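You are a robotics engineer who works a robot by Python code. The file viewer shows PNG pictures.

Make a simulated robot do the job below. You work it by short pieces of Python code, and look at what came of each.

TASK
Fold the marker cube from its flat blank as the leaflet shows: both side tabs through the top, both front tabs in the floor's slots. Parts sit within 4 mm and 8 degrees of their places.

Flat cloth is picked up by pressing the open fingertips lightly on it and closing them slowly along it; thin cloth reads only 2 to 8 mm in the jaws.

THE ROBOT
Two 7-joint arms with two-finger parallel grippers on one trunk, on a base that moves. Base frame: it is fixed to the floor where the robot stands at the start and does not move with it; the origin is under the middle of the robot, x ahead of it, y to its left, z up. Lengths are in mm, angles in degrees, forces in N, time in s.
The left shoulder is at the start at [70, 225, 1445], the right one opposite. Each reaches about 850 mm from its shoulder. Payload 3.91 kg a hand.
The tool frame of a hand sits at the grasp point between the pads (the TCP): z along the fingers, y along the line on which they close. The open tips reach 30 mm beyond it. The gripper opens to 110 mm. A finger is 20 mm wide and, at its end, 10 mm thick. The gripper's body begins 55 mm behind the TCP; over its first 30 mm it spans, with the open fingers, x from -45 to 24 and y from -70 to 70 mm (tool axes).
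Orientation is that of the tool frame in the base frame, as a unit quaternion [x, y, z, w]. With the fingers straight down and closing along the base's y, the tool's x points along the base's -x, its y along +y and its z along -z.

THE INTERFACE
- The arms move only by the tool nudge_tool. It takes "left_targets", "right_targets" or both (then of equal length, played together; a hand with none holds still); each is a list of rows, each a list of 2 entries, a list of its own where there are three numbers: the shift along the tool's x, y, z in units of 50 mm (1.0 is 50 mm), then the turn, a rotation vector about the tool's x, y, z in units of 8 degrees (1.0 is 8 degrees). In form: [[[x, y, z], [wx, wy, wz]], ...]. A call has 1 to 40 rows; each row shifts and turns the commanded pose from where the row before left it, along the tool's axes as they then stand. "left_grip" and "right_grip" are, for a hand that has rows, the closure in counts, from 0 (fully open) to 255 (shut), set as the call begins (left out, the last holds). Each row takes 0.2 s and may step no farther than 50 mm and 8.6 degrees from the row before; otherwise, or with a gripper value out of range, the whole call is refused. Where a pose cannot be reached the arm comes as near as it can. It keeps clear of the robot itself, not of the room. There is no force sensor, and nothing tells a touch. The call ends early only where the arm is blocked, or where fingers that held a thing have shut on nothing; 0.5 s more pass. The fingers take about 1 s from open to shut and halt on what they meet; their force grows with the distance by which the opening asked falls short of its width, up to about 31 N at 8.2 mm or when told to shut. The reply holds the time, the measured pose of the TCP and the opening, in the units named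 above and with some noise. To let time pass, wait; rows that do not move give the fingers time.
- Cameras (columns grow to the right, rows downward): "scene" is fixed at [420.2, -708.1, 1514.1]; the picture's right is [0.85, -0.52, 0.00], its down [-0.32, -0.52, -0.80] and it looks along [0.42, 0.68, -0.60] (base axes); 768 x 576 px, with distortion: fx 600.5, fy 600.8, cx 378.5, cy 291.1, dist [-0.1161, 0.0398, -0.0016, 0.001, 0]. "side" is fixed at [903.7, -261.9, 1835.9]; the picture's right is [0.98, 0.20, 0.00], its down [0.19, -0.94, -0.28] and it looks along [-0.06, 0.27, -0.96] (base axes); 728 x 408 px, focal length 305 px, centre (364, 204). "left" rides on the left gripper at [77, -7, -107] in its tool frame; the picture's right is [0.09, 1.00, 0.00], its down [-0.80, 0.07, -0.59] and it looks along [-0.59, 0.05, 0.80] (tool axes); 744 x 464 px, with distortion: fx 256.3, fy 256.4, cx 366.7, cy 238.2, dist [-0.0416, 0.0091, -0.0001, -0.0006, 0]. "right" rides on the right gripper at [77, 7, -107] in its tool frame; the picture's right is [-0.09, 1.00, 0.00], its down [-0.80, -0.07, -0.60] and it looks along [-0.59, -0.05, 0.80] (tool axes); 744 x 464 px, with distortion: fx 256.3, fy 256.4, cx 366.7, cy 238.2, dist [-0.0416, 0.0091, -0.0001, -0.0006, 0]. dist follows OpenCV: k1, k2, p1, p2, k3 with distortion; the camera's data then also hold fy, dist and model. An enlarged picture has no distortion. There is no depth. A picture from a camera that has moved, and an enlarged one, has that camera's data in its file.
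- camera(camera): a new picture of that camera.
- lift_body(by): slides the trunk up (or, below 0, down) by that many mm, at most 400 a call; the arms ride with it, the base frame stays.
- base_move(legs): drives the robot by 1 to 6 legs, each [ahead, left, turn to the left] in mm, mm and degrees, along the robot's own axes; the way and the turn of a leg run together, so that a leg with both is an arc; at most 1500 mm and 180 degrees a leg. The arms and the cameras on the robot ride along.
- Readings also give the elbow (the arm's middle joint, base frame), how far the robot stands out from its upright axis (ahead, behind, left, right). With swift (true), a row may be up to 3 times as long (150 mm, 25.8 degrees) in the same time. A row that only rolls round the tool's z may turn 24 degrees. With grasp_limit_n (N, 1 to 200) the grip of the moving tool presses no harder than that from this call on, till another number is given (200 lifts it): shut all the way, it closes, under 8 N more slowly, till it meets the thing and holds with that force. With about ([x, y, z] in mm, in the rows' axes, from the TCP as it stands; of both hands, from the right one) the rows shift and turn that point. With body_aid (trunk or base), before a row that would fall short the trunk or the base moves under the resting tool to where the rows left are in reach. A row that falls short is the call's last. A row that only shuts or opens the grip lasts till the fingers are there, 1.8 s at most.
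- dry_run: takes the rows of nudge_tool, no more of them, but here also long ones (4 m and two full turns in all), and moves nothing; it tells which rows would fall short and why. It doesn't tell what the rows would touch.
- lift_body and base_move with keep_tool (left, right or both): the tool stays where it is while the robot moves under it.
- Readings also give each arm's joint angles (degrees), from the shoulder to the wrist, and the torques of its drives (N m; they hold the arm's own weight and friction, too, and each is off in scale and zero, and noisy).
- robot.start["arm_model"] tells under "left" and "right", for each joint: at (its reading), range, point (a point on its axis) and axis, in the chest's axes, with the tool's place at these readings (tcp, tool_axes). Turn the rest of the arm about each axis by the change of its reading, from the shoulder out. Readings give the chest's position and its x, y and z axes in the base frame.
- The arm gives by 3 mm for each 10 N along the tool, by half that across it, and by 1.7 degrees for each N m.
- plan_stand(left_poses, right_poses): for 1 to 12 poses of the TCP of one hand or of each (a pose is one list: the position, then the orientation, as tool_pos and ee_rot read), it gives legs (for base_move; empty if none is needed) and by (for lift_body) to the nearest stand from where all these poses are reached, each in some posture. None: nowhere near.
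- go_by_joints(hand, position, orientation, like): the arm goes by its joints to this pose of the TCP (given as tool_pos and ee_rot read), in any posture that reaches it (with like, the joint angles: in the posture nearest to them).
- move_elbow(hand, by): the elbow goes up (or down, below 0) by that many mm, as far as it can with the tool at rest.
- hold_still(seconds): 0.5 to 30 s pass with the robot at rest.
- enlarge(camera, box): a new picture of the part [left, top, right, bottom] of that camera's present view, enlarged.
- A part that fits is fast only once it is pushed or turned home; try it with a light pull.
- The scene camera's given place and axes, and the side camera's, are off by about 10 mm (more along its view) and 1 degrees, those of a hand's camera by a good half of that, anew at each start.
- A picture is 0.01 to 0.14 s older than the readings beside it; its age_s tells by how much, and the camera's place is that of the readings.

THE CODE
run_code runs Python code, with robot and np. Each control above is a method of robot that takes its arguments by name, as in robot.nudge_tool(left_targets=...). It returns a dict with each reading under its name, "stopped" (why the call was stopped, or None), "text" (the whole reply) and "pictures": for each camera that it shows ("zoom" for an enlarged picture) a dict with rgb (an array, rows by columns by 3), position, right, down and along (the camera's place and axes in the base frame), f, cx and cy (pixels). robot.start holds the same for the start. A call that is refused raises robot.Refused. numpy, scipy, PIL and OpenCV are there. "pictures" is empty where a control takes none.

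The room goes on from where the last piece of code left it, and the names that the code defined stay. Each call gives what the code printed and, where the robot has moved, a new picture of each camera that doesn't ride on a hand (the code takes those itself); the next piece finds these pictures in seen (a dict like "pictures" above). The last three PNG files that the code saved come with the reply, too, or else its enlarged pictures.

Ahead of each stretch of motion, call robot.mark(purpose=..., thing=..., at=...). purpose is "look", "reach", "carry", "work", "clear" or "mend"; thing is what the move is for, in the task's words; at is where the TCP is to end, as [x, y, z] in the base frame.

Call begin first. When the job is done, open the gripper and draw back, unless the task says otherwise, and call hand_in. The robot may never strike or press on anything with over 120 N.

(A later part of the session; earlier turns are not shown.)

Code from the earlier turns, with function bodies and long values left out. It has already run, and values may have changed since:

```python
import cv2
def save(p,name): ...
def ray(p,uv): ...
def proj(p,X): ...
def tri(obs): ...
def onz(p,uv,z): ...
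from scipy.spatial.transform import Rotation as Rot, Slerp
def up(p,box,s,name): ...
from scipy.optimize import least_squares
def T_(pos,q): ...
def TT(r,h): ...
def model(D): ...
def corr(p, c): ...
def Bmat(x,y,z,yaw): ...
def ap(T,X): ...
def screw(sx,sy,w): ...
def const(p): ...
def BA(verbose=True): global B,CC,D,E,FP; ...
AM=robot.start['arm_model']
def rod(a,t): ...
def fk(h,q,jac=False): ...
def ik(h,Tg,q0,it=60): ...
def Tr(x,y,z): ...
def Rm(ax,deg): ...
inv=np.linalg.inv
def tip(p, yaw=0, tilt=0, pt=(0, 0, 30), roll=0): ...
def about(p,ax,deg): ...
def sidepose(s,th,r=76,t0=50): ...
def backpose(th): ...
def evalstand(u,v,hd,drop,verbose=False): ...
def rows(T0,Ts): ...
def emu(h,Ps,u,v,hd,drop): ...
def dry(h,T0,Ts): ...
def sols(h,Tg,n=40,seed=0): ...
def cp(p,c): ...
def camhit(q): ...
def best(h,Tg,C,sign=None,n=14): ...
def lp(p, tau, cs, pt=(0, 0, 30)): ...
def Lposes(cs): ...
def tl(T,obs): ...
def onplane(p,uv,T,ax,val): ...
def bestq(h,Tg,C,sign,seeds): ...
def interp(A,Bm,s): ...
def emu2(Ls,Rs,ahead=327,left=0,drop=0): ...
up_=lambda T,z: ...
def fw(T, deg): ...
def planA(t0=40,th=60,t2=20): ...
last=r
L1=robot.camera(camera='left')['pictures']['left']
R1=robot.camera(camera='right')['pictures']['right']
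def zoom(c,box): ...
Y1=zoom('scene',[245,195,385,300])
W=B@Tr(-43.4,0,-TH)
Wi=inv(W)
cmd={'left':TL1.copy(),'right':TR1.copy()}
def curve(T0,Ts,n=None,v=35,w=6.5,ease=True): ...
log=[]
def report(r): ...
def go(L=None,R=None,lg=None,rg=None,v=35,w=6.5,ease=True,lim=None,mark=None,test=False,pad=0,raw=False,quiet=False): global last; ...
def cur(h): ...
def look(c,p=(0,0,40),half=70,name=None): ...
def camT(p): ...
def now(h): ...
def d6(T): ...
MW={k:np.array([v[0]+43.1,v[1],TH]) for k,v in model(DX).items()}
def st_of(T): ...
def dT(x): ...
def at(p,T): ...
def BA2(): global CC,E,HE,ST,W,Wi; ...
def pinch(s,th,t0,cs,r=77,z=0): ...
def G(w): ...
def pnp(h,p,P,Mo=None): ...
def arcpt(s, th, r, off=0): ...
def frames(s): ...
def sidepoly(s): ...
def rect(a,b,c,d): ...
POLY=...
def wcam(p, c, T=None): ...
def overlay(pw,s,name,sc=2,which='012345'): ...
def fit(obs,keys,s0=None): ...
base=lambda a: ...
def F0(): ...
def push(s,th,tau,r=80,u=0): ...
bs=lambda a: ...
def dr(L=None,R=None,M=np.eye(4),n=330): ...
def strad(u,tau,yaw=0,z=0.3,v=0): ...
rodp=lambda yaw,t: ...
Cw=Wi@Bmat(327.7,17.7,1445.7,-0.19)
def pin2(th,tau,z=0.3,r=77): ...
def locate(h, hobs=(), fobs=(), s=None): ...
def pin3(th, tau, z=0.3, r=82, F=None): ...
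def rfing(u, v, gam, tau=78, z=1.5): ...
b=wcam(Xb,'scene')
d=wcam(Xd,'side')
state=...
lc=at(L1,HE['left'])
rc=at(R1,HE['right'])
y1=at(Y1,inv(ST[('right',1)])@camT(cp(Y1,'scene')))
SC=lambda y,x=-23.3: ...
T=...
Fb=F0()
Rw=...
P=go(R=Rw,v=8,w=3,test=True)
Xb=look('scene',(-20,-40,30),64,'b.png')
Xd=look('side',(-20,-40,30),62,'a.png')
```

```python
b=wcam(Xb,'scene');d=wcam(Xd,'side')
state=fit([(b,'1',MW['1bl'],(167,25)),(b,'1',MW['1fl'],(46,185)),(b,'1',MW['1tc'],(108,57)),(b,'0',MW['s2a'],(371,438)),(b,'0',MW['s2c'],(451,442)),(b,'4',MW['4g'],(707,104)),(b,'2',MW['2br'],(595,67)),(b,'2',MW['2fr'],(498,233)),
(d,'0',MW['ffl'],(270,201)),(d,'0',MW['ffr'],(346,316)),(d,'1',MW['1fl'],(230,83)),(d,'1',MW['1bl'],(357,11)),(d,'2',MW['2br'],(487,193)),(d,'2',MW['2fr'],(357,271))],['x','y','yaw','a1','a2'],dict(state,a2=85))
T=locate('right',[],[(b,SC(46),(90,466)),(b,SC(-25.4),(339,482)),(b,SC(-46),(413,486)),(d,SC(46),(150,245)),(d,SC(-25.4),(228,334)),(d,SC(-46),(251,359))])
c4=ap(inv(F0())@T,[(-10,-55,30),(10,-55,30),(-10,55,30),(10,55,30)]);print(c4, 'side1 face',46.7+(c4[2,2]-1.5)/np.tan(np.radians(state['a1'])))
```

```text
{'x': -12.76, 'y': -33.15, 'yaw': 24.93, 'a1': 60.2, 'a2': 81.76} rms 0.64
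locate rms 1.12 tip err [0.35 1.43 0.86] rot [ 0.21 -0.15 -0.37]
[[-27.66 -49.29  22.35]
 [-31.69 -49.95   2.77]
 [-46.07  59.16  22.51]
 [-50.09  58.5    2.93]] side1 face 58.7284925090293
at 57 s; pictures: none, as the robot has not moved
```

```python
cmd['right']=W@T
Fb=F0();Fc=Bmat(-12.1,-33.8,0,25.35)
Rw=[Fb@rfing(-28,-47.5,9,z=1.5),Fb@rfing(-28,-47.6,6,z=1.4),Fb@rfing(-26,-49,2,z=1.3),Fc@rfing(-21,-52,0,z=1),Fc@rfing(-18,-54,0,z=0.8)]
r=go(R=Rw,v=3.5,w=1.6,mark=('reach','sides 1 and 2'))
Xb=look('scene',(-20,-40,35),64,'b.png')
Xd=look('side',(-20,-40,30),62,'a.png')
```

```text
t 59.1 stopped None trunk [-940.0, 0.0]
left tip [93.1 15.4  0.9] err [-0.  -0.9 -0.3] rot [0.1 0.1 0.1] w 91.8 q [ 10.   4.  -8.  62. -18. -71.  70.] tq [9.76, 0.61, -0.18, 7.54, -0.42, -0.17, -0.2] elb [-199.  174.  354.]
right tip [-31.  -41.4   9.7] err [-0.4  0.1 -0.9] rot [ 0.  -0.3  0.3] w 110.1 q [  4.   2. -69.  37.  28.  36.  27.] tq [5.87, -4.96, 0.4, 5.45, 0.53, 0.48, -0.09] elb [-393. -244.  346.]
at 59 s; pictures: scene, side, b.png, a.png
```

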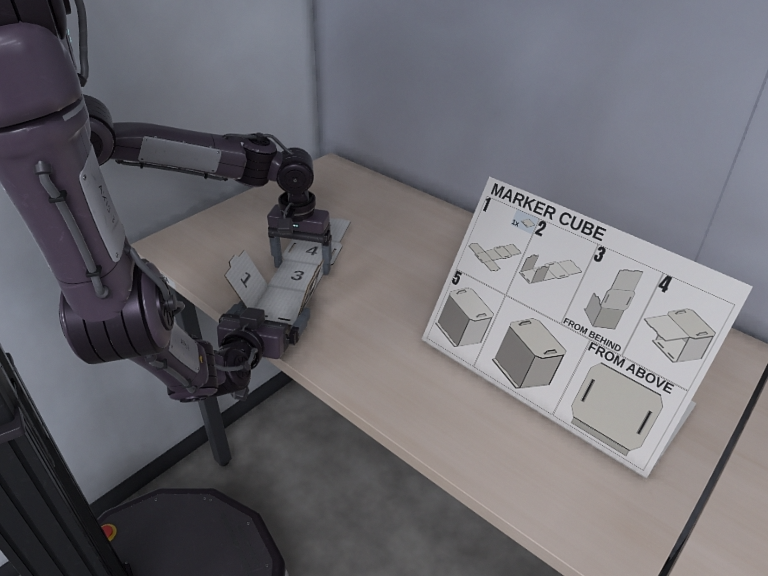

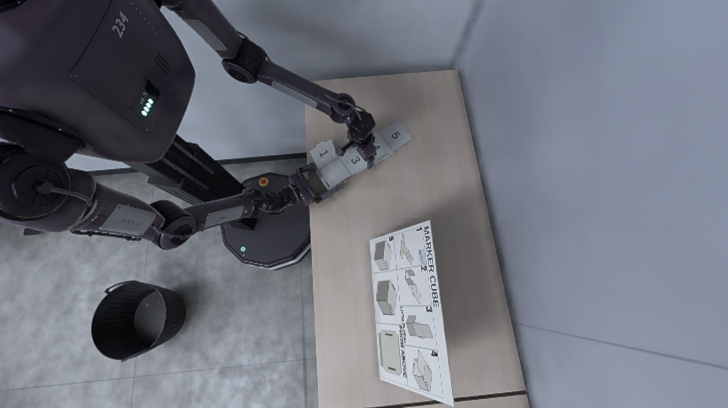

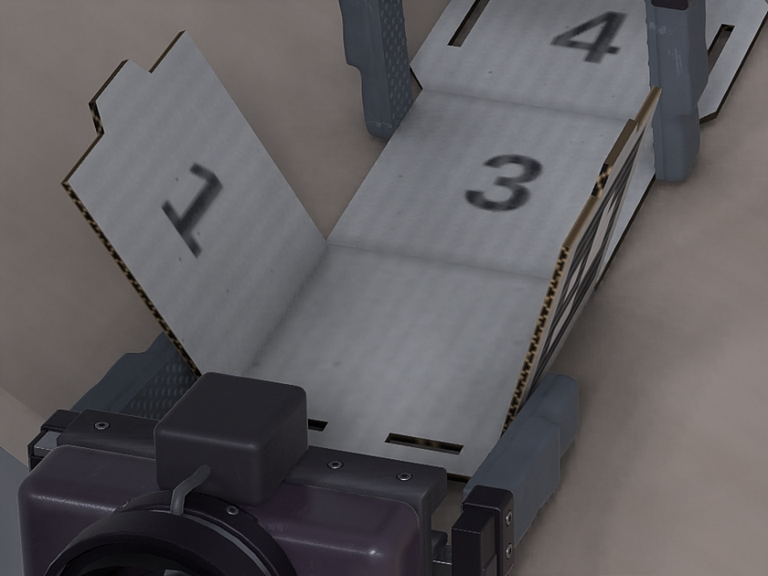

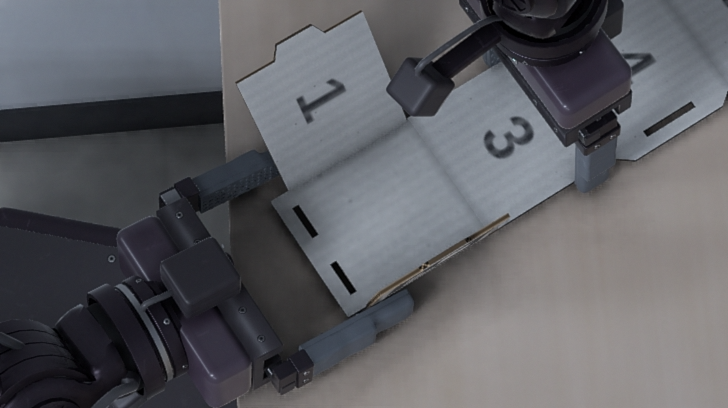

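```python
state.update(z=0,pit=0,rol=0)
def frames(s):
    F=Bmat(s['x'],s['y'],s['z'],s['yaw'])@about((45,0,0),'y',s['pit'])@Rm('x',s['rol']);f={'0':F}
    f['1']=F@about((0,45,1.5),'x',s['a1']);f['2']=F@about((0,-45,1.5),'x',-s['a2'])
    f['3']=F@about((45,0,1.5),'y',-s['a3']);f['4']=f['3']@about((135,0,1.5),'y',-s['a4']);f['5']=f['4']@about((225,0,1.5),'y',-s['a5']);return f
def F0(): return Bmat(state['x'],state['y'],0,state['yaw'])
b=wcam(Xb,'scene');d=wcam(Xd,'side')
state=fit([(b,'1',MW['1bl'],(185,30)),(b,'1',MW['1fl'],(66,182)),(b,'1',MW['1tc'],(127,60)),(b,'0',MW['s2a'],(384,441)),(b,'0',MW['s2c'],(464,445)),(b,'2',MW['2br'],(654,85)),(b,'2',MW['2fr'],(563,245)),(b,'0',(43.1,44.1,3),(327,241)),
(d,'0',MW['ffl'],(271,201)),(d,'0',MW['ffr'],(347,316)),(d,'1',MW['1fl'],(236,83)),(d,'1',MW['1bl'],(362,12)),(d,'2',MW['2br'],(509,213))],['x','y','yaw','a1','a2','pit','rol','z'],dict(state,a2=70))
T=locate('right',[],[(b,SC(46),(101.5,425.5)),(b,SC(-25.4),(334.5,464.5)),(b,SC(-46),(404.5,476)),(d,SC(46),(179,215)),(d,SC(-25.4),(241.5,310)),(d,SC(-46),(260,337.5))])
c4=ap(inv(frames(state)['0'])@T,[(-10,-55,30),(10,-55,30),(-10,55,30),(10,55,30)]);print(c4,ap(T,[(10,-55,30),(10,55,30)]))
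```

```text
{'x': -11.33, 'y': -34.08, 'yaw': 25.62, 'a1': 62.14, 'a2': 71.79, 'pit': 1.25, 'rol': -0.02, 'z': 1.46} rms 0.9
locate rms 0.77 tip err [-0.78  0.02 -0.48] rot [-0.01 -0.28  0.42]
[[-19.55 -52.94  17.13]
 [-23.2  -52.98  -2.53]
 [-19.84  57.06  16.92]
 [-23.48  57.02  -2.75]] [[ -9.37 -91.91   0.43]
 [-57.19   7.16   0.19]]
at 59 s; pictures: none, as the robot has not moved
```

```python
cmd['right']=W@T
r=go(R=[F0()@rfing(-19.5,-55,0,z=0.7)],rg=255,lim=6,pad=7,mark=('work','sides 1 and 2'))
Xb=look('scene',(-20,-40,45),64,'b.png')
Xd=look('side',(-20,-40,40),62,'a.png')
```

```text
t 60.9 stopped None trunk [-940.0, 0.0]
left tip [92.8 15.7  0.9] err [-0.3 -0.6 -0.3] rot [0.1 0.1 0.1] w 91.8 q [ 10.   4.  -8.  63. -18. -71.  70.] tq [9.59, 1.48, -0.58, 7.08, -0.23, -0.15, -0.16] elb [-202.  177.  356.]
right tip [-29.3 -42.6  10.9] err [1.5 0.8 0.5] rot [ 0.   0.3 -0.2] w 92.7 q [  4.   2. -69.  38.  28.  34.  27.] tq [5.92, -4.37, 0.51, 6.22, 0.72, 0.85, 0.01] elb [-394. -250.  345.]
at 61 s; pictures: scene, side, b.png, a.png
```

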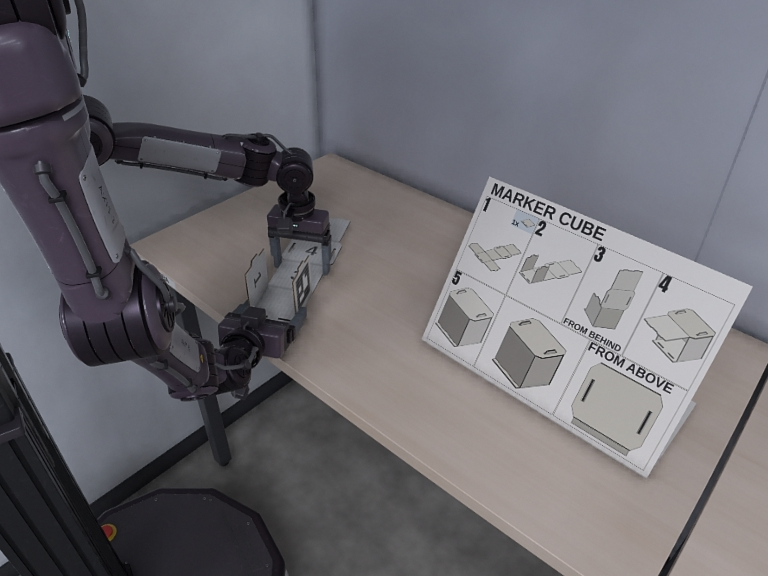

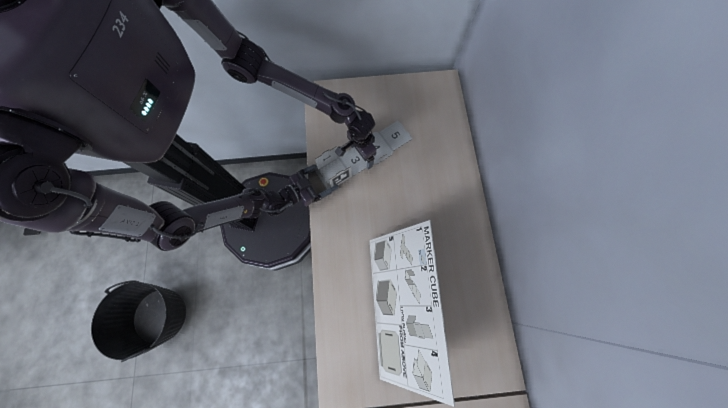

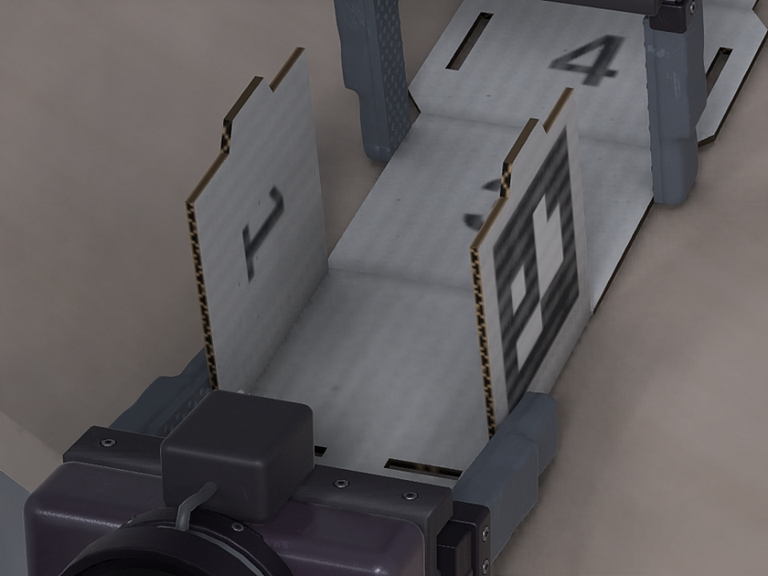

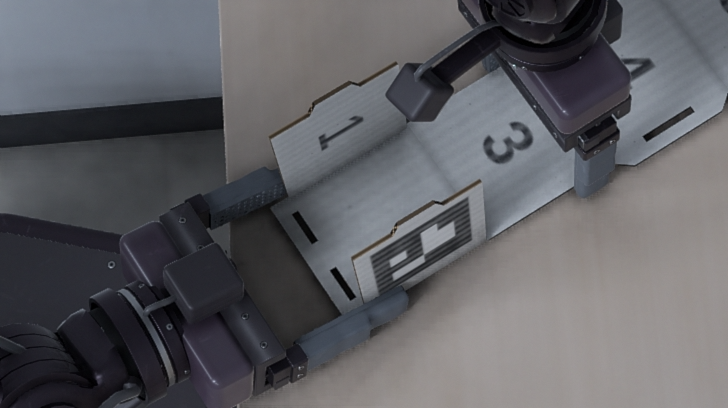

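```python
b=wcam(Xb,'scene');d=wcam(Xd,'side')
O_=lambda k:MW[k]*[1,1,0]
state=fit([(b,'1',MW['1bl'],(305,49)),(b,'1',MW['1fl'],(194.5,203)),(b,'1',MW['1tc'],(264,78)),(b,'0',MW['s2a'],(383,467)),(b,'0',MW['s1c'],(327,448)),(b,'2',O_('2br'),(574,89.5)),(b,'2',O_('2fr'),(479.5,248)),(b,'2',O_('2tc'),(539,120)),(b,'0',(45,46.5,3),(328,260)),
(d,'1',MW['1fl'],(270,138)),(d,'1',MW['1bl'],(398,65)),(d,'2',O_('2br'),(482,182)),(d,'2',O_('2fr'),(354,262)),(d,'0',MW['s1a'],(291,215)),(d,'0',MW['s2c'],(356,298))],['x','y','yaw','a1','a2','pit','rol','z'],dict(state,a2=90,a1=90))
overlay(b,state,'a.png')
```

```text
{'x': -11.61, 'y': -34.78, 'yaw': 25.37, 'a1': 90.21, 'a2': 90.76, 'pit': 0.9, 'rol': 0.13, 'z': 1.62} rms 1.23
at 61 s; pictures: a.png
```

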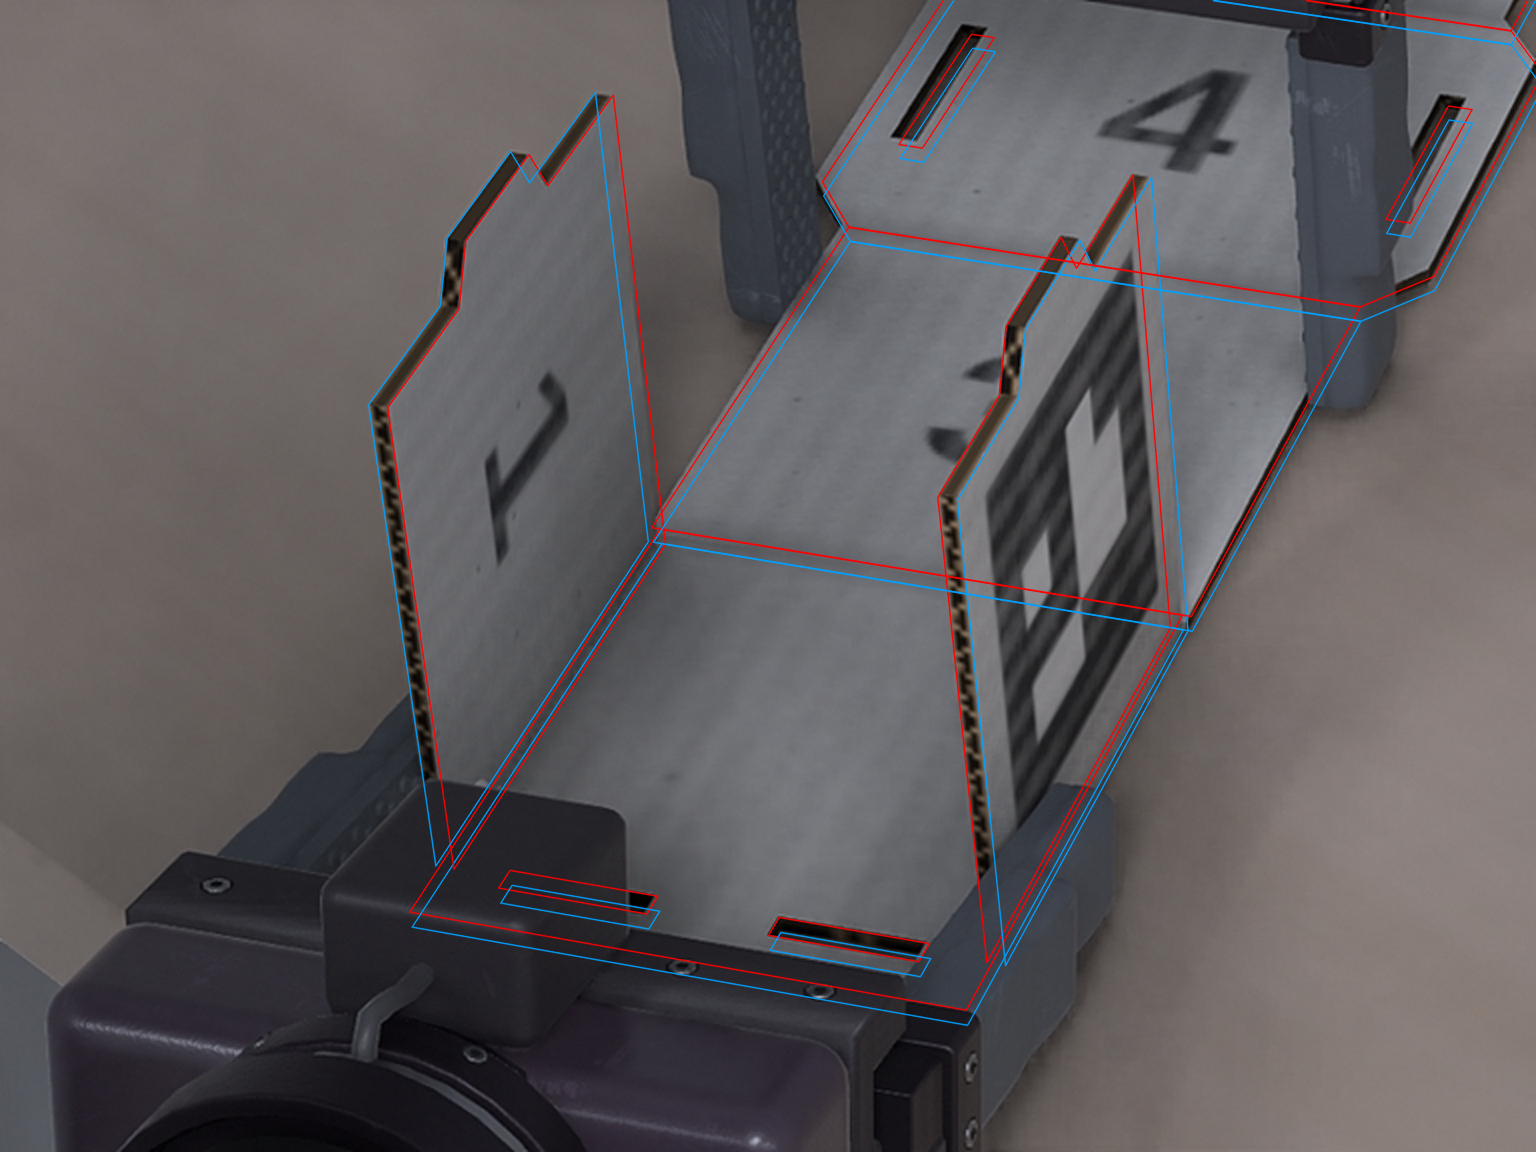

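```python
r=go(R=[cur('right')],rg=255,lim=12,raw=True,quiet=True)
Fl=Bmat(-11.8,-34.6,0.9,25.4)
off=inv(pin3(0,0,F=Fl))@cur('left');print(d6(off))
dpos=cur('left')[:3,3]-pin3(0,0,F=Fl)[:3,3]
def p3(th,tau):
    T=pin3(th,tau,F=Fl);T=T@Rm('z',d6(off)[5]);T[:3,3]+=dpos*[0.3,1,0];return T
Lw=[p3(t,np.interp(t,[0,18,40,68],[0,16,20,20])) for t in np.linspace(0,68,13)[1:]]
r=go(Lw,lg=255,lim=6,v=6,w=4,mark=('work','back panel 3'))
Xb=look('scene',(10,-30,90),110,'b.png')
Xd=look('side',(20,-20,80),80,'a.png')
```

```text
[ 0.36  0.95 -0.    0.    0.   -0.6 ]
clock: 66.1
left_tool_pos: [759.7, 174.0, 897.7]
left_ee_rot: [-0.381, 0.908, 0.066, 0.159]
left_width: 81.4
left_joint angles: [4.3, 20.6, -41.8, 89.3, 8.4, -77.5, 80.0]
left_joint torques: [7.38, 2.08, 2.21, 7.22, 0.17, -0.04, -0.31]
left_elbow: [428.8, 333.8, 1160.9]
right_tool_pos: [679.7, 92.7, 817.4]
right_ee_rot: [-0.297, 0.72, 0.241, 0.579]
right_width: 91.9
right_joint angles: [3.9, 2.8, -69.4, 38.8, 27.7, 33.7, 26.9]
right_joint torques: [5.33, -3.9, 0.24, 5.56, 0.72, 0.68, -0.08]
right_elbow: [422.7, -205.7, 1146.2]
left joints allow a turn about the tool's z of: [360.0, -140.0]
trunk travel left (down, up): [-940.0, 0.0]
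robot x, y, heading: [326.1, 16.8, -0.0]
stands out: [486.0, 265.0, 397.0, 299.0]
chest position: [328.7, 16.1, 1445.7]
chest axes: [[1.0, 0.0033, -0.0022], [-0.0033, 1.0, -0.0005], [0.0022, 0.0005, 1.0]]
stopped in row 19 (left hand): the held thing left the tool; the commanded pose is now the measured one
Traceback (most recent call last):
  File "code56", line 8, in <module>
    r=go(Lw,lg=255,lim=6,v=6,w=4,mark=('work','back panel 3'))
  File "code21", line 49, in go
    raise RuntimeError('stopped')
RuntimeError: stopped
at 66 s; pictures: scene, side
```

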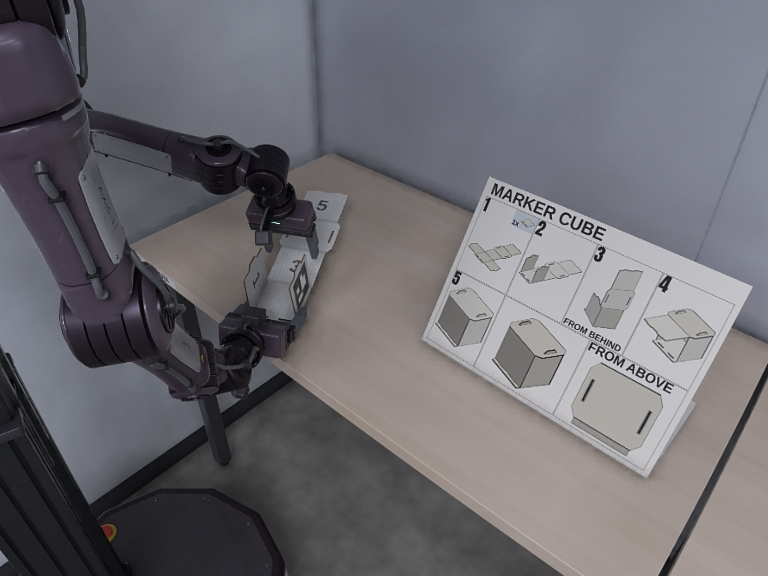

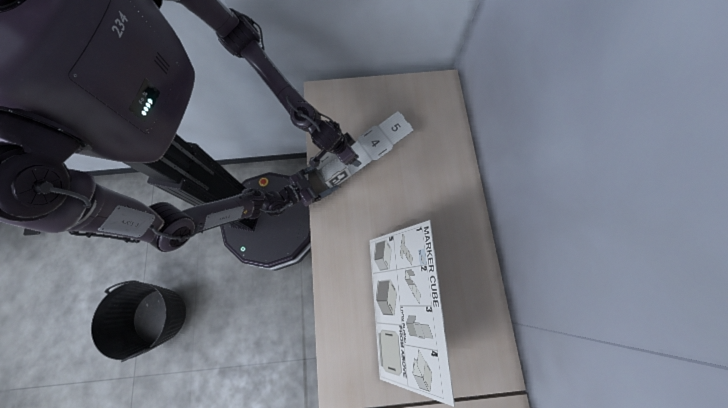

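```python
cmd['left']=interp(TT(last,'left'),now('left'),.5)
Xb=look('scene',(70,0,50),95,'b.png')
Xd=look('side',(80,10,50),75,'a.png')
Xc=robot.camera(camera='left')['pictures']['left'];save(Xc,'c.png')
```

```text
at 69 s; pictures: b.png, a.png, c.png
```

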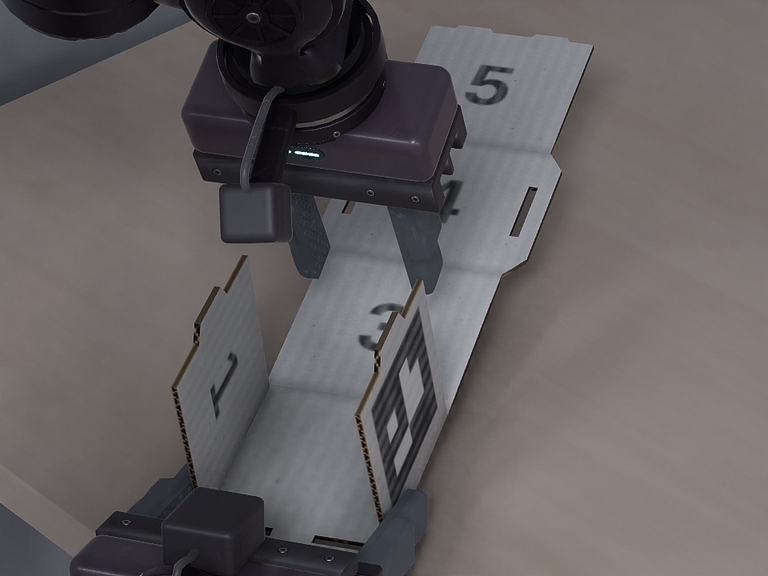

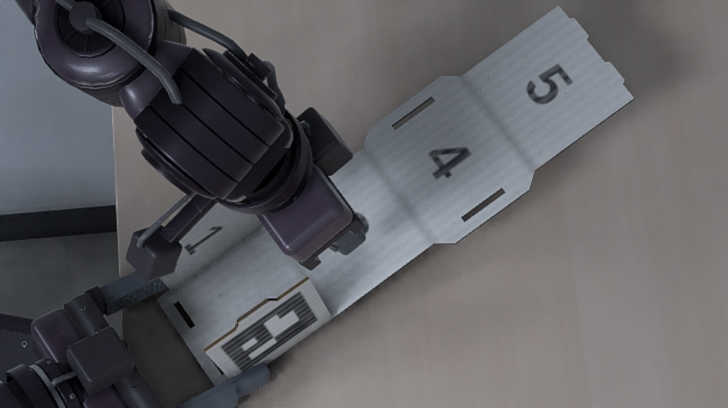

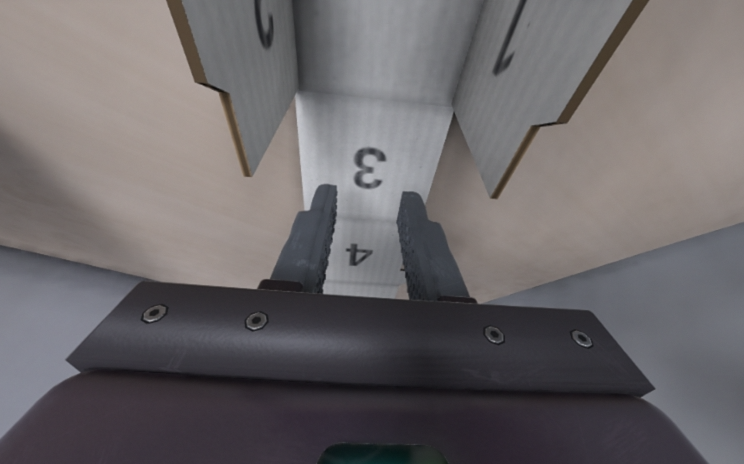

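```python
from scipy.ndimage import map_coordinates,gaussian_filter
OUT={};HOLE={k:[] for k in '012345'}
for k,pl in POLY:
    if k not in OUT: OUT[k]=np.array(pl,np.float32)
    else: HOLE[k].append(np.array(pl,np.float32))
def inside(k,q):
    q=(float(q[0]),float(q[1]))
    return cv2.pointPolygonTest(OUT[k],q,False)>0 and not any(cv2.pointPolygonTest(h,q,False)>=0 for h in HOLE[k])
SAMP=[]
for k,pl in POLY:
    for a_,b_ in zip(pl,pl[1:]+pl[:1]):
        a_,b_=np.array(a_,float),np.array(b_,float);l=np.linalg.norm(b_-a_);t=(b_-a_)/l;n=np.array([t[1],-t[0]])
        if inside(k,(a_+b_)/2+.3*n): n=-n
        if l<6: continue
        for s_ in np.linspace(2.5,l-2.5,max(1,int(l/3.5))):
            q=a_+s_*t
            if any(inside(j,q+.5*n) for j in OUT): continue
            SAMP.append((k,q,t,n))
def edges(pw,s,rng=4,which='012345',mask=None):
    F=frames(s);Fi={k:inv(F[k]) for k in F};Cl={k:ap(Fi[k],pw['position']) for k in F}
    im=gaussian_filter(np.asarray(pw['rgb'],float)[...,2],.6);H_,W_=im.shape;out=[]
    for k,q,t,n in SAMP:
        if k not in which: continue
        c=Cl[k];zv=3 if c[2]>1.5 else 0;sidev=(c[:2]-q)@n>0
        vd=c-np.r_[q,1.5];vd/=np.linalg.norm(vd)
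        uv2=proj(pw,ap(F[k],[np.r_[q,zv],np.r_[q+t,zv],np.r_[q,3-zv]]));tt=uv2[1]-uv2[0];tt/=np.linalg.norm(tt);nn=np.array([-tt[1],tt[0]]);band=abs((uv2[2]-uv2[0])@nn)
        if sidev and band<2.0: continue
        for z in([zv,3-zv] if sidev else [zv]):
            X=ap(F[k],np.r_[q,z])
            if (X-pw['position'])@pw['along']<10: continue
            hid=False
            for j in F:
                p=ap(Fi[j],X);dd=Cl[j]-p
                for zz in(0,3):
                    l=(zz-p[2])/dd[2]
                    if 1e-4<l<1 and inside(j,(p+l*dd)[:2]): hid=True
            if hid: continue
            uv=proj(pw,X)[0]
            if not(8<uv[0]<W_-8 and 8<uv[1]<H_-8): continue
            if mask is not None and mask(X): continue
            o=(proj(pw,ap(F[k],np.r_[q+n,zv]))[0]-uv2[0])@nn
            N=nn*np.sign(o) if not sidev else nn*np.sign((uv2[2]-uv2[0])@nn)
            r_=np.arange(-rng-1,rng+1.01,.25)
            pts=uv+r_[:,None,None]*N+np.arange(-3,4)[None,:,None]*tt
            pr=map_coordinates(im,[pts[...,1],pts[...,0]],order=1).mean(1);g=(pr[4:]-pr[:-4]);rr=r_[2:-2]
            g=-g if(sidev and z==zv) else g if sidev else np.abs(g)
            i=np.argmax(g)
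            if g[i]<4 or i<2 or i>len(g)-3: continue
            w=np.clip(g-0.5*g[i],0,None)*(np.abs(rr-rr[i])<1.6)
            out.append((pw,k,np.r_[q,z],uv+N*(w@rr)/w.sum(),N))
    return out
def efit(pws,keys,s0=None,which='012345',rngs=(5,3,2),mask=None):
    s=dict(s0 or state)
    for rg_ in rngs:
        Es=[edges(pw,s,rg_,which,mask) for pw in pws]
        G_=[(pw,k,np.array([e[2] for e in E_ if e[1]==k]),np.array([e[3] for e in E_ if e[1]==k]),np.array([e[4] for e in E_ if e[1]==k])) for pw,E_ in zip(pws,Es) for k in which if any(e[1]==k for e in E_)]
        def f(x):
            s.update(zip(keys,x));F=frames(s)
            return np.concatenate([((proj(pw,ap(F[k],X))-U)*N).sum(1) for pw,k,X,U,N in G_])
        r=least_squares(f,[s[k] for k in keys],loss='cauchy',f_scale=0.5);f(r.x)
    print({k:round(float(s[k]),2) for k in keys},'n',len(r.fun),'med',np.median(np.abs(r.fun)).round(2));return s
ALL=['x','y','z','yaw','pit','rol','a1','a2','a3','a4','a5']
b=wcam(Xb,'scene');d=wcam(Xd,'side')
state=fit([(b,'5',MW['5r'],(593,43)),(b,'5',MW['5l'],(431,26)),(b,'4',MW['4h'],(561,170)),(b,'4',MW['4g'],(527,259)),(d,'5',MW['5r'],(634,96)),(d,'5',MW['5l'],(558,6)),(d,'4',MW['4g'],(455,243)),(d,'4',MW['4c'],(442,76))],['a3','a4','a5'],dict(state,a3=20))
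state=efit([b,d],ALL)
lc=wcam(Xc,'left',cur('left'));sl=efit([lc],['x','y','z','yaw','pit','rol','a1','a2','a3'],which='0123');overlay(lc,sl,'a.png')
F=frames(state);print(ap(inv(F0())@F['4'],[(147,56,0),(190,56,0),(213,56,0)]),ap(inv(F0())@F['5'],(313,46,0)))
```

```text
{'a3': 24.35, 'a4': -10.26, 'a5': -2.33} rms 2.85
{'x': -12.14, 'y': -33.65, 'z': 12.01, 'yaw': 25.62, 'pit': -6.47, 'rol': -0.2, 'a1': 92.72, 'a2': 90.49, 'a3': 7.82, 'a4': -2.72, 'a5': 0.43} n 454 med 0.27
{'x': -11.47, 'y': -35.02, 'z': 13.15, 'yaw': 25.84, 'pit': -8.42, 'rol': -0.04, 'a1': 92.21, 'a2': 91.24, 'a3': 5.86} n 135 med 0.2
[[144.13  56.05  36.46]
 [186.25  56.06  45.08]
 [208.79  56.07  49.69]] [306.63  46.1   70.42]
at 69 s; pictures: a.png
```

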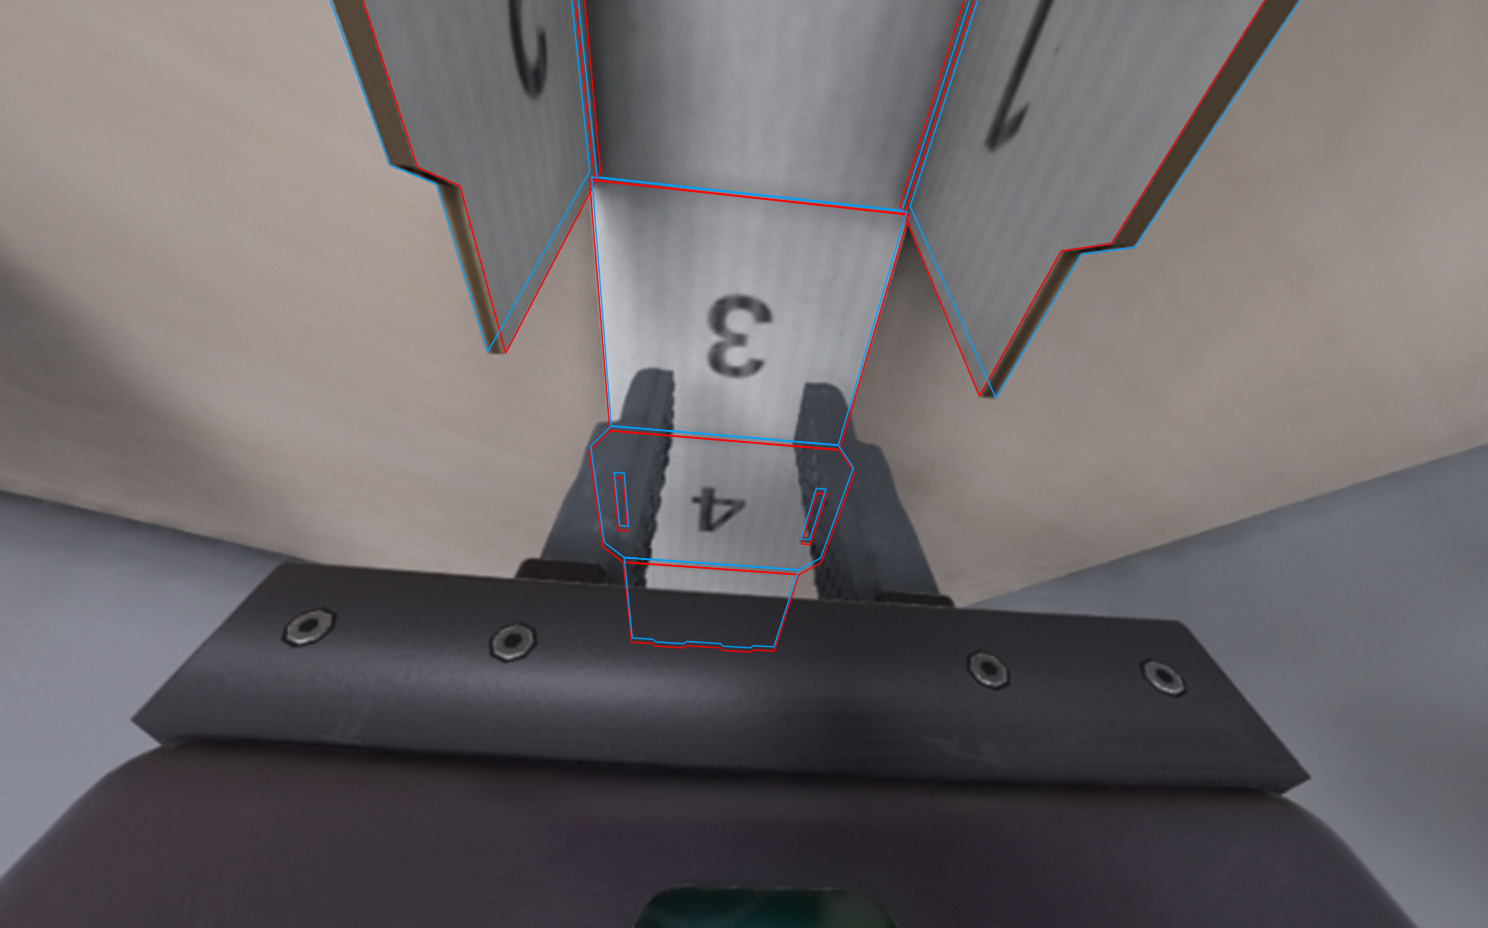

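```python
state=efit([b,d],ALL,dict(state,pit=-8,z=13,a3=6))
Fb=Bmat(-11.7,-34.6,0,25.5)
print(ap(inv(Fb)@cur('left'),(0,0,30)))
Lw=[Fb@tip((45,3,75),-30,16),Fb@tip((15,8,70),-70,8),Fb@lp((-10,10,50),0,1),Fb@lp((-16,10,14),0,1)]
P=go(Lw,v=20,test=True)
for a in P['left']: print(ap(inv(Fb)@Wi@a,[(0,0,30),(0,56,-57),(0,-56,-57),(77,-7,-107)]).round(0).ravel())
rodq=[Fb@lp((-10,10,60),0,1),Fb@fw(lp((70,20,100),10,1),10),Fb@tip((170,90,80),-85,45),Fb@tip((195,75,20),-85,50)]+[Fb@p for p in rodp(-85,52)]
print(dr(L=Lw+rodq))
```

```text
{'x': -12.49, 'y': -35.29, 'z': 15.8, 'yaw': 25.83, 'pit': -8.63, 'rol': -0.31, 'a1': 92.8, 'a2': 91.1, 'a3': 4.26, 'a4': -1.43, 'a5': -0.33} n 717 med 0.2
[75.1   0.74 70.44]
21 every row is in reach
[ 72.   1.  71.  45.  58. 153.  41. -54. 153. -47.  -1. 175.]
[ 68.   1.  72.  46.  60. 154.  34. -51. 154. -49.   7. 176.]
[ 64.   1.  73.  47.  62. 155.  27. -49. 155. -52.  15. 178.]
[ 60.   2.  74.  48.  63. 156.  19. -46. 157. -54.  24. 180.]
[ 55.   2.  74.  49.  64. 157.  11. -42. 158. -55.  34. 182.]
[ 50.   2.  75.  51.  64. 158.   4. -38. 158. -56.  44. 184.]
[ 45.   3.  75.  52.  63. 159.  -4. -33. 159. -55.  53. 186.]
[ 40.   4.  75.  54.  62. 159. -12. -28. 159. -53.  63. 187.]
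[ 36.   4.  75.  57.  60. 159. -18. -23. 159. -50.  72. 188.]
[ 32.   5.  74.  60.  57. 159. -24. -17. 159. -44.  80. 190.]
[ 27.   6.  73.  63.  53. 158. -29. -12. 158. -38.  86. 191.]
[ 23.   7.  72.  64.  48. 158. -34.  -7. 158. -32.  91. 193.]
[ 18.   8.  71.  64.  42. 157. -39.  -2. 157. -27.  94. 194.]
[ 13.   8.  69.  63.  36. 156. -44.   2. 156. -23.  95. 195.]
[  6.   9.  66.  59.  26. 153. -51.   5. 152. -18.  94. 196.]
[ -2.  10.  61.  54.  17. 148. -58.   8. 147. -16.  91. 195.]
[ -7.  10.  54.  49.  11. 141. -63.  10. 141. -16.  88. 191.]
[-11.  10.  47.  45.  10. 134. -67.  10. 134. -18.  87. 184.]
[-13.  10.  37.  43.  10. 124. -69.  10. 124. -20.  87. 174.]
[-15.  10.  25.  41.  10. 112. -71.  10. 112. -22.  87. 162.]
[-16.  10.  14.  40.  10. 101. -72.  10. 101. -23.  87. 151.]
every row is in reach
at 71 s; pictures: scene, side
```

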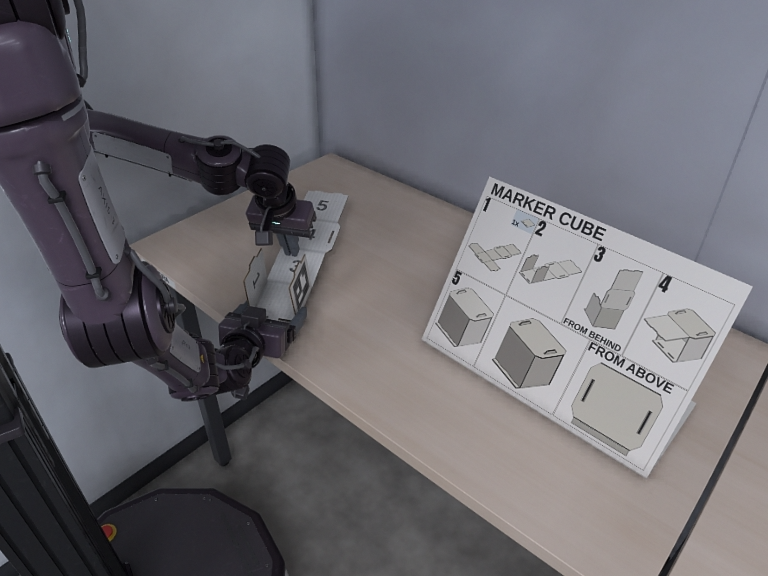

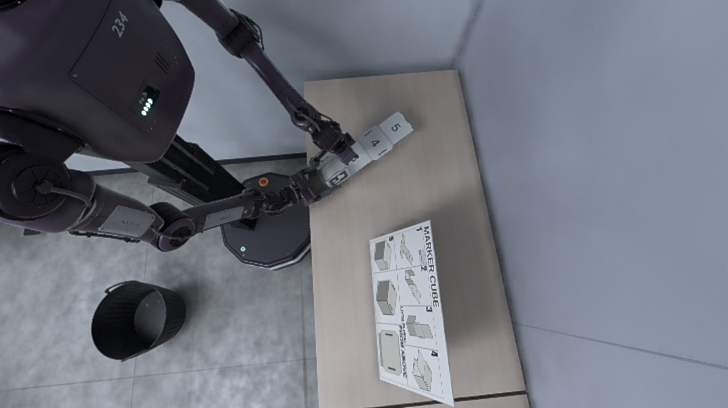

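```python
ROD=np.array([(x,y*(10 if z>6 else 14),z) for x in(-10,10) for y in(-1,1) for z in np.arange(30,-40,-1.)])
def rodpose(s,dd=70,vt=28,tilt=55,yaw=-90,gap=0):
    F=frames(s);Fh=Bmat(s['x'],s['y'],0,s['yaw']);P4=inv(Fh)@F['4']
    T=tip((0,vt,0),yaw,tilt);X=ap(T,ROD);X=X[X[:,1]<=56]
    n=P4[:3,2];c=X[np.argmax(X@n-1e-3*X[:,0])]
    tg=ap(P4,(135+dd,c[1],-gap));sh=tg-c;sh[1]=0
    return Fh@Tr(*sh)@T
Fb=F0()
e0=rodpose(state,gap=1.5);print(ap(inv(Fb)@e0,[(0,0,30),(10,0,30),(77,-7,-107)]))
sh=lambda T,u,v,z:Fb@Tr(u,v,z)@inv(Fb)@T
Lw=[Fb@tip((110,30,95),-30,25),Fb@tip((180,85,75),-75,45),sh(e0,0,55,12),sh(e0,0,35,2),e0]
sweep=[rodpose(dict(state,a3=a,a4=(a-4)*0.42)) for a in np.linspace(8,90,10)]+[rodpose(dict(state,a3=90,a4=a)) for a in(45,55)]
P=go(Lw,v=25,test=True)
for a in P['left']: print(ap(inv(Fb)@Wi@a,[(-10,0,30),(10,0,30),(77,-7,-107)]).round(0).ravel())
for a in sweep: print(ap(inv(Fb)@a,(0,0,30)).round(0),end='')
print(dr(L=Lw+sweep))
q=last['left_joint angles']
for p in Lw+sweep:
    q,e,mg,pts=ik('left',inv(Cw)@p,q);print(q.round(0),round(e,1),ap(Cw,pts[3:5]).round(0).ravel())
```

```text
[[215.75  28.    16.33]
 [215.75  33.74   8.14]
 [208.75 184.39  31.84]]
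23 every row is in reach
[ 88.   3.  77.  69.   4.  70. -41.   2. 176.]
[ 92.   5.  81.  73.   7.  74. -38.  12. 179.]
[ 96.   8.  86.  77.  11.  79. -34.  24. 182.]
[100.  11.  90.  82.  16.  83. -29.  37. 185.]
[105.  15.  94.  88.  21.  87. -23.  52. 188.]
[111.  20.  98.  94.  27.  90. -15.  68. 188.]
[117.  25.  99. 101.  33.  91.  -6.  85. 187.]
[123.  30.  99. 109.  40.  90.   5. 103. 184.]
[131.  36.  99. 117.  48.  89.  18. 122. 178.]
[139.  43.  98. 126.  55.  88.  33. 142. 172.]
[147.  50.  96. 136.  63.  85.  50. 162. 164.]
[155.  58.  94. 146.  71.  82.  68. 181. 154.]
[163.  64.  91. 156.  78.  79.  87. 198. 144.]
[171.  71.  88. 166.  85.  74. 107. 213. 133.]
[179.  76.  84. 175.  90.  70. 126. 225. 122.]
[187.  81.  77. 184.  94.  63. 147. 235. 107.]
[198.  83.  63. 197.  95.  47. 174. 242.  82.]
[209.  81.  47. 209.  93.  31. 198. 243.  57.]
[216.  76.  35. 216.  88.  19. 209. 238.  43.]
[216.  60.  27. 216.  72.  11. 209. 223.  34.]
[216.  46.  25. 216.  58.   9. 209. 208.  33.]
[216.  33.  25. 216.  45.   8. 209. 195.  32.]
[216.  22.  25. 216.  34.   8. 209. 184.  32.]
[212.  28.  32.][201.  28.  59.][184.  28.  84.][163.  28. 106.][138.  28. 123.][111.  28. 134.][ 82.  28. 166.][ 49.  28. 181.][ 20.  28. 176.][ -7.  28. 165.][-14.  28. 157.][-21.  28. 147.]every row is in reach
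[ -4.  33. -33. 100.  -8. -63.  65.] 0.0 [-226.  326.  388.  -54.  110.  314.]
[ -8.  55. -34.  87. -11.  -1.  42.] 0.0 [-203.  408.  464.  -24.  278.  283.]
[ 11.  45. -45.  51. -20.  33.  24.] 0.0 [-153.  349.  431.   39.  316.  221.]
[ 15.  41. -48.  46. -21.  33.  23.] 0.0 [-142.  329.  422.   48.  297.  211.]
[ 19.  37. -49.  42. -21.  31.  23.] 0.0 [-129.  307.  416.   63.  268.  209.]
[ 16.  40. -47.  50. -21.  28.  25.] 0.0 [-138.  325.  421.   59.  270.  222.]
[ 11.  45. -43.  62. -21.  23.  27.] 0.0 [-154.  353.  432.   47.  272.  246.]
[  6.  49. -40.  73. -19.  18.  30.] 0.0 [-168.  374.  444.   31.  269.  268.]
[  1.  53. -38.  82. -17.  14.  33.] 0.0 [-180.  391.  455.   12.  265.  286.]
[ -4.  55. -36.  90. -15.  10.  35.] 0.0 [-190.  404.  465.   -9.  258.  300.]
[ -8.  57. -35.  96. -12.   7.  35.] 0.0 [-200.  413.  473.  -33.  249.  309.]
[-13.  61. -33. 106.  -9.   1.  38.] 0.0 [-206.  429.  493.  -57.  242.  337.]
[-17.  63. -34. 113.  -6.  -3.  37.] 0.0 [-213.  435.  501.  -85.  231.  348.]
[-19.  61. -35. 114.  -3.  -5.  34.] 0.0 [-222.  433.  494. -110.  220.  340.]
[-21.  58. -38. 115.  -0.  -7.  30.] 0.0 [-234.  428.  482. -134.  210.  328.]
[-21.  56. -39. 114.   0.  -6.  29.] 0.0 [-238.  425.  476. -141.  206.  320.]
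[-21.  55. -40. 112.   1.  -6.  27.] 0.0 [-242.  421.  469. -147.  203.  310.]
at 71 s; pictures: scene, side
```

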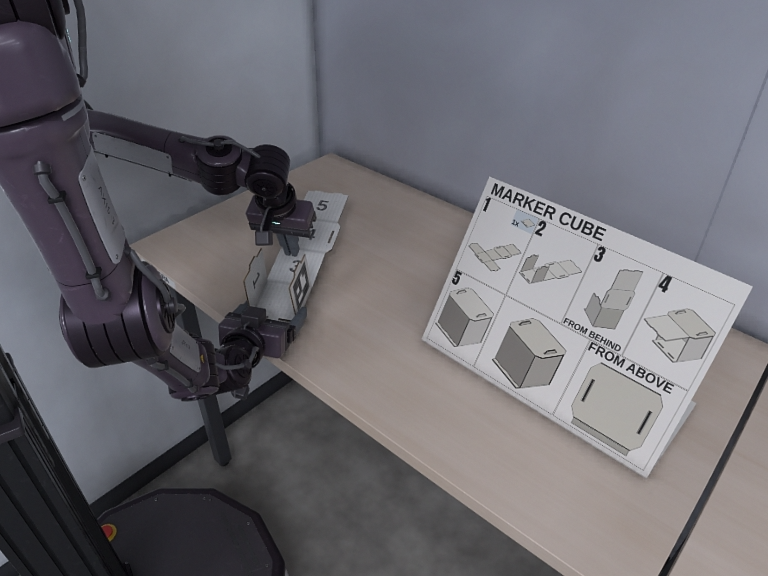

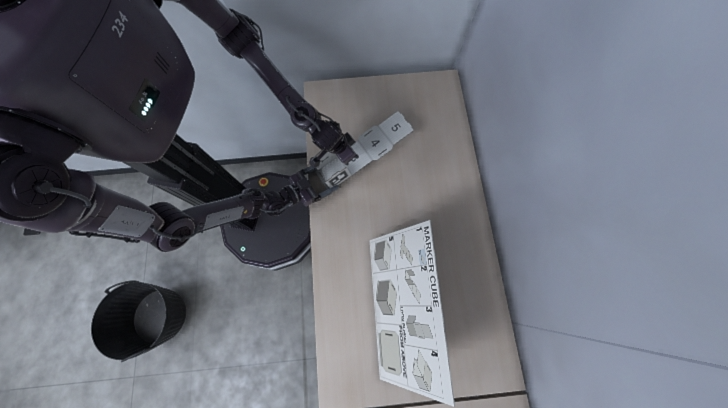

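```python
def track(h,q,Ts,wt=np.ones(7),pull=0,qr=None):
    q=np.array(q,float);out=[];lo,hi=AM[h]['rng'].T
    for Tg in Ts:
        for k in range(3):
            T,pts,J=fk(h,q,True);e=np.r_[Tg[:3,3]-T[:3,3],200*Rot.from_matrix(Tg[:3,:3]@T[:3,:3].T).as_rotvec()]
            w=wt*np.clip(np.minimum(q-lo,hi-q)/15,0.03,1);Jp=(w[:,None]*J.T)@np.linalg.inv((J*w)@J.T+1*np.eye(6))
            dq=Jp@e
            if pull and k==0: dq=dq+(np.eye(7)-Jp@J)@(w*np.radians(qr-q))*pull
            q=q+np.degrees(dq)
        out.append((q.copy(),ap(Cw,pts[3])))
    return out
Cb=W@Cw
qr=np.array(AM['left']['at'])
for (r0,c0),(r1,c1) in zip(log,log[1:]):
    if np.linalg.norm(c0['left'][:3,3]-c1['left'][:3,3])<25: continue
    n=int((r1['clock']-r0['clock'])/.2)
    Ts=[inv(Cb)@interp(c0['left'],c1['left'],s) for s in np.linspace(0,1,n+1)[1:]]
    print(int(ap(Wi,r0['left_elbow'])[1]),'->',int(ap(Wi,r1['left_elbow'])[1]),np.round(r1['left_joint angles']),[int(track('left',r0['left_joint angles'],Ts,pull=p,qr=qr)[-1][1][1]) for p in(0,.01,.03,.1)])
```

```text
276 -> 255 [ -8.  14.  -6.  91. -54. -79. -10.] [252, 250, 246, 236]
230 -> 292 [ -9.  20.  20.  63. -74. -24. -31.] [280, 272, 258, 196]
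292 -> 274 [-10.  17.   3.  82. -65. -28. -12.] [235, 233, 229, 219]
274 -> 303 [-13.  22.  10.  82. -71. -22. -13.] [308, 306, 302, 290]
303 -> 344 [-16.  31.   5.  97. -73. -33.   5.] [329, 327, 325, 319]
344 -> 72 [ 31.  -8. -46.  34. -36. -78.   6.] [68, 74, 79, 74]
72 -> 312 [ -6.  29. -14.  82. -56. -12.  -3.] [316, 269, 173, 58]
313 -> 174 [ 19.   7. -13.  53. -28. -68.  56.] [161, 149, 128, 90]
175 -> 175 [ 10.   4.  -8.  63. -18. -71.  70.] [174, 162, 140, 93]
172 -> 255 [  4.  21. -42.  89.   8. -78.  80.] [258, 248, 220, 130]
at 71 s; pictures: none, as the robot has not moved
```

```python
pre=sh(e0,0,60,30)
o=sols('left',inv(Cw)@pre,60)
q0=np.array(last['left_joint angles'])
for q,mg,pts in o[::max(1,len(o)//8)]:
    tr=track('left',q,[inv(Cw)@p for p in curve(pre,[sh(e0,0,35,2),e0]+sweep+[rodpose(dict(state,a3=90,a4=90))],40)])
    print(q.round(0),ap(Cw,pts[3]).round(0),'max elbow v',int(max(t[1][1] for t in tr)),'min J5',int(min(t[0][4] for t in tr)),'min J2',int(min(t[0][1] for t in tr)))
qs=min(o,key=lambda x:abs(ap(Cw,x[2][3])[1]-255))[0];print(qs.round(1))
for s_ in np.linspace(0,1,11):
    T,pts=fk('left',q0+s_*(qs-q0));print(ap(inv(Fb)@Cw@T,[(-10,0,30),(10,0,30),(77,-7,-107)]).round(0).ravel(),ap(Cw,pts[3:6])[:,1].round(0))
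```

```text
[  38.   -9.  103.   59.   -3.  -86. -133.] [-115.   94.  407.] max elbow v 111 min J5 -14 min J2 -50
[  40.   -8.  103.   57.   18.  -85. -152.] [-104.   97.  414.] max elbow v 115 min J5 15 min J2 -54
[ 23.   1.  90.  43. -62. -70. -71.] [-155.  162.  372.] max elbow v 175 min J5 -86 min J2 -36
[ 14.  11.  60.  36. -71. -41. -48.] [-174.  222.  366.] max elbow v 230 min J5 -84 min J2 -26
[  8.  20.  29.  38. -69. -12. -31.] [-183.  267.  374.] max elbow v 266 min J5 -73 min J2 -17
[  4.  31.   1.  46. -57.  11. -11.] [-186.  312.  392.] max elbow v 310 min J5 -56 min J2 8
[  4.  42. -24.  54. -37.  25.  10.] [-176.  350.  419.] max elbow v 406 min J5 -37 min J2 32
[ 10.  50. -48.  58. -16.  31.  30.] [-156.  370.  446.] max elbow v 436 min J5 -17 min J2 38
[ 20.  54. -73.  59.   4.  33.  48.] [-129.  372.  468.] max elbow v 431 min J5 1 min J2 41
[  9.3  18.3  35.4  37.5 -69.8 -17.8 -34.4]
[ 84.  -1.  77.  65.  -1.  70. -45.  -7. 176.] [255.  22. -36.]
[133.   2.  65. 115.   6.  58.   4.  17. 162.] [255.  50.  -5.]
[174.  12.  51. 157.  20.  45.  51.  47. 151.] [254.  84.  31.]
[206.  26.  38. 191.  37.  32.  94.  80. 141.] [254. 121.  70.]
[228.  42.  25. 215.  56.  19. 130. 116. 132.] [255. 160. 111.]
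[240.  58.  15. 229.  73.   9. 160. 151. 121.] [255. 200. 153.]
[244.  71.   8. 235.  88.   2. 183. 183. 109.] [256. 240. 192.]
[240.  80.   8. 234.  97.  -1. 198. 210.  95.] [256. 276. 227.]
[233.  84.  15. 229. 100.   4. 206. 230.  81.] [257. 309. 258.]
[224.  84.  30. 222.  99.  16. 209. 241.  69.] [258. 336. 282.]
[216.  82.  55. 216.  94.  38. 209. 244.  62.] [258. 357. 300.]
at 71 s; pictures: none, as the robot has not moved
```

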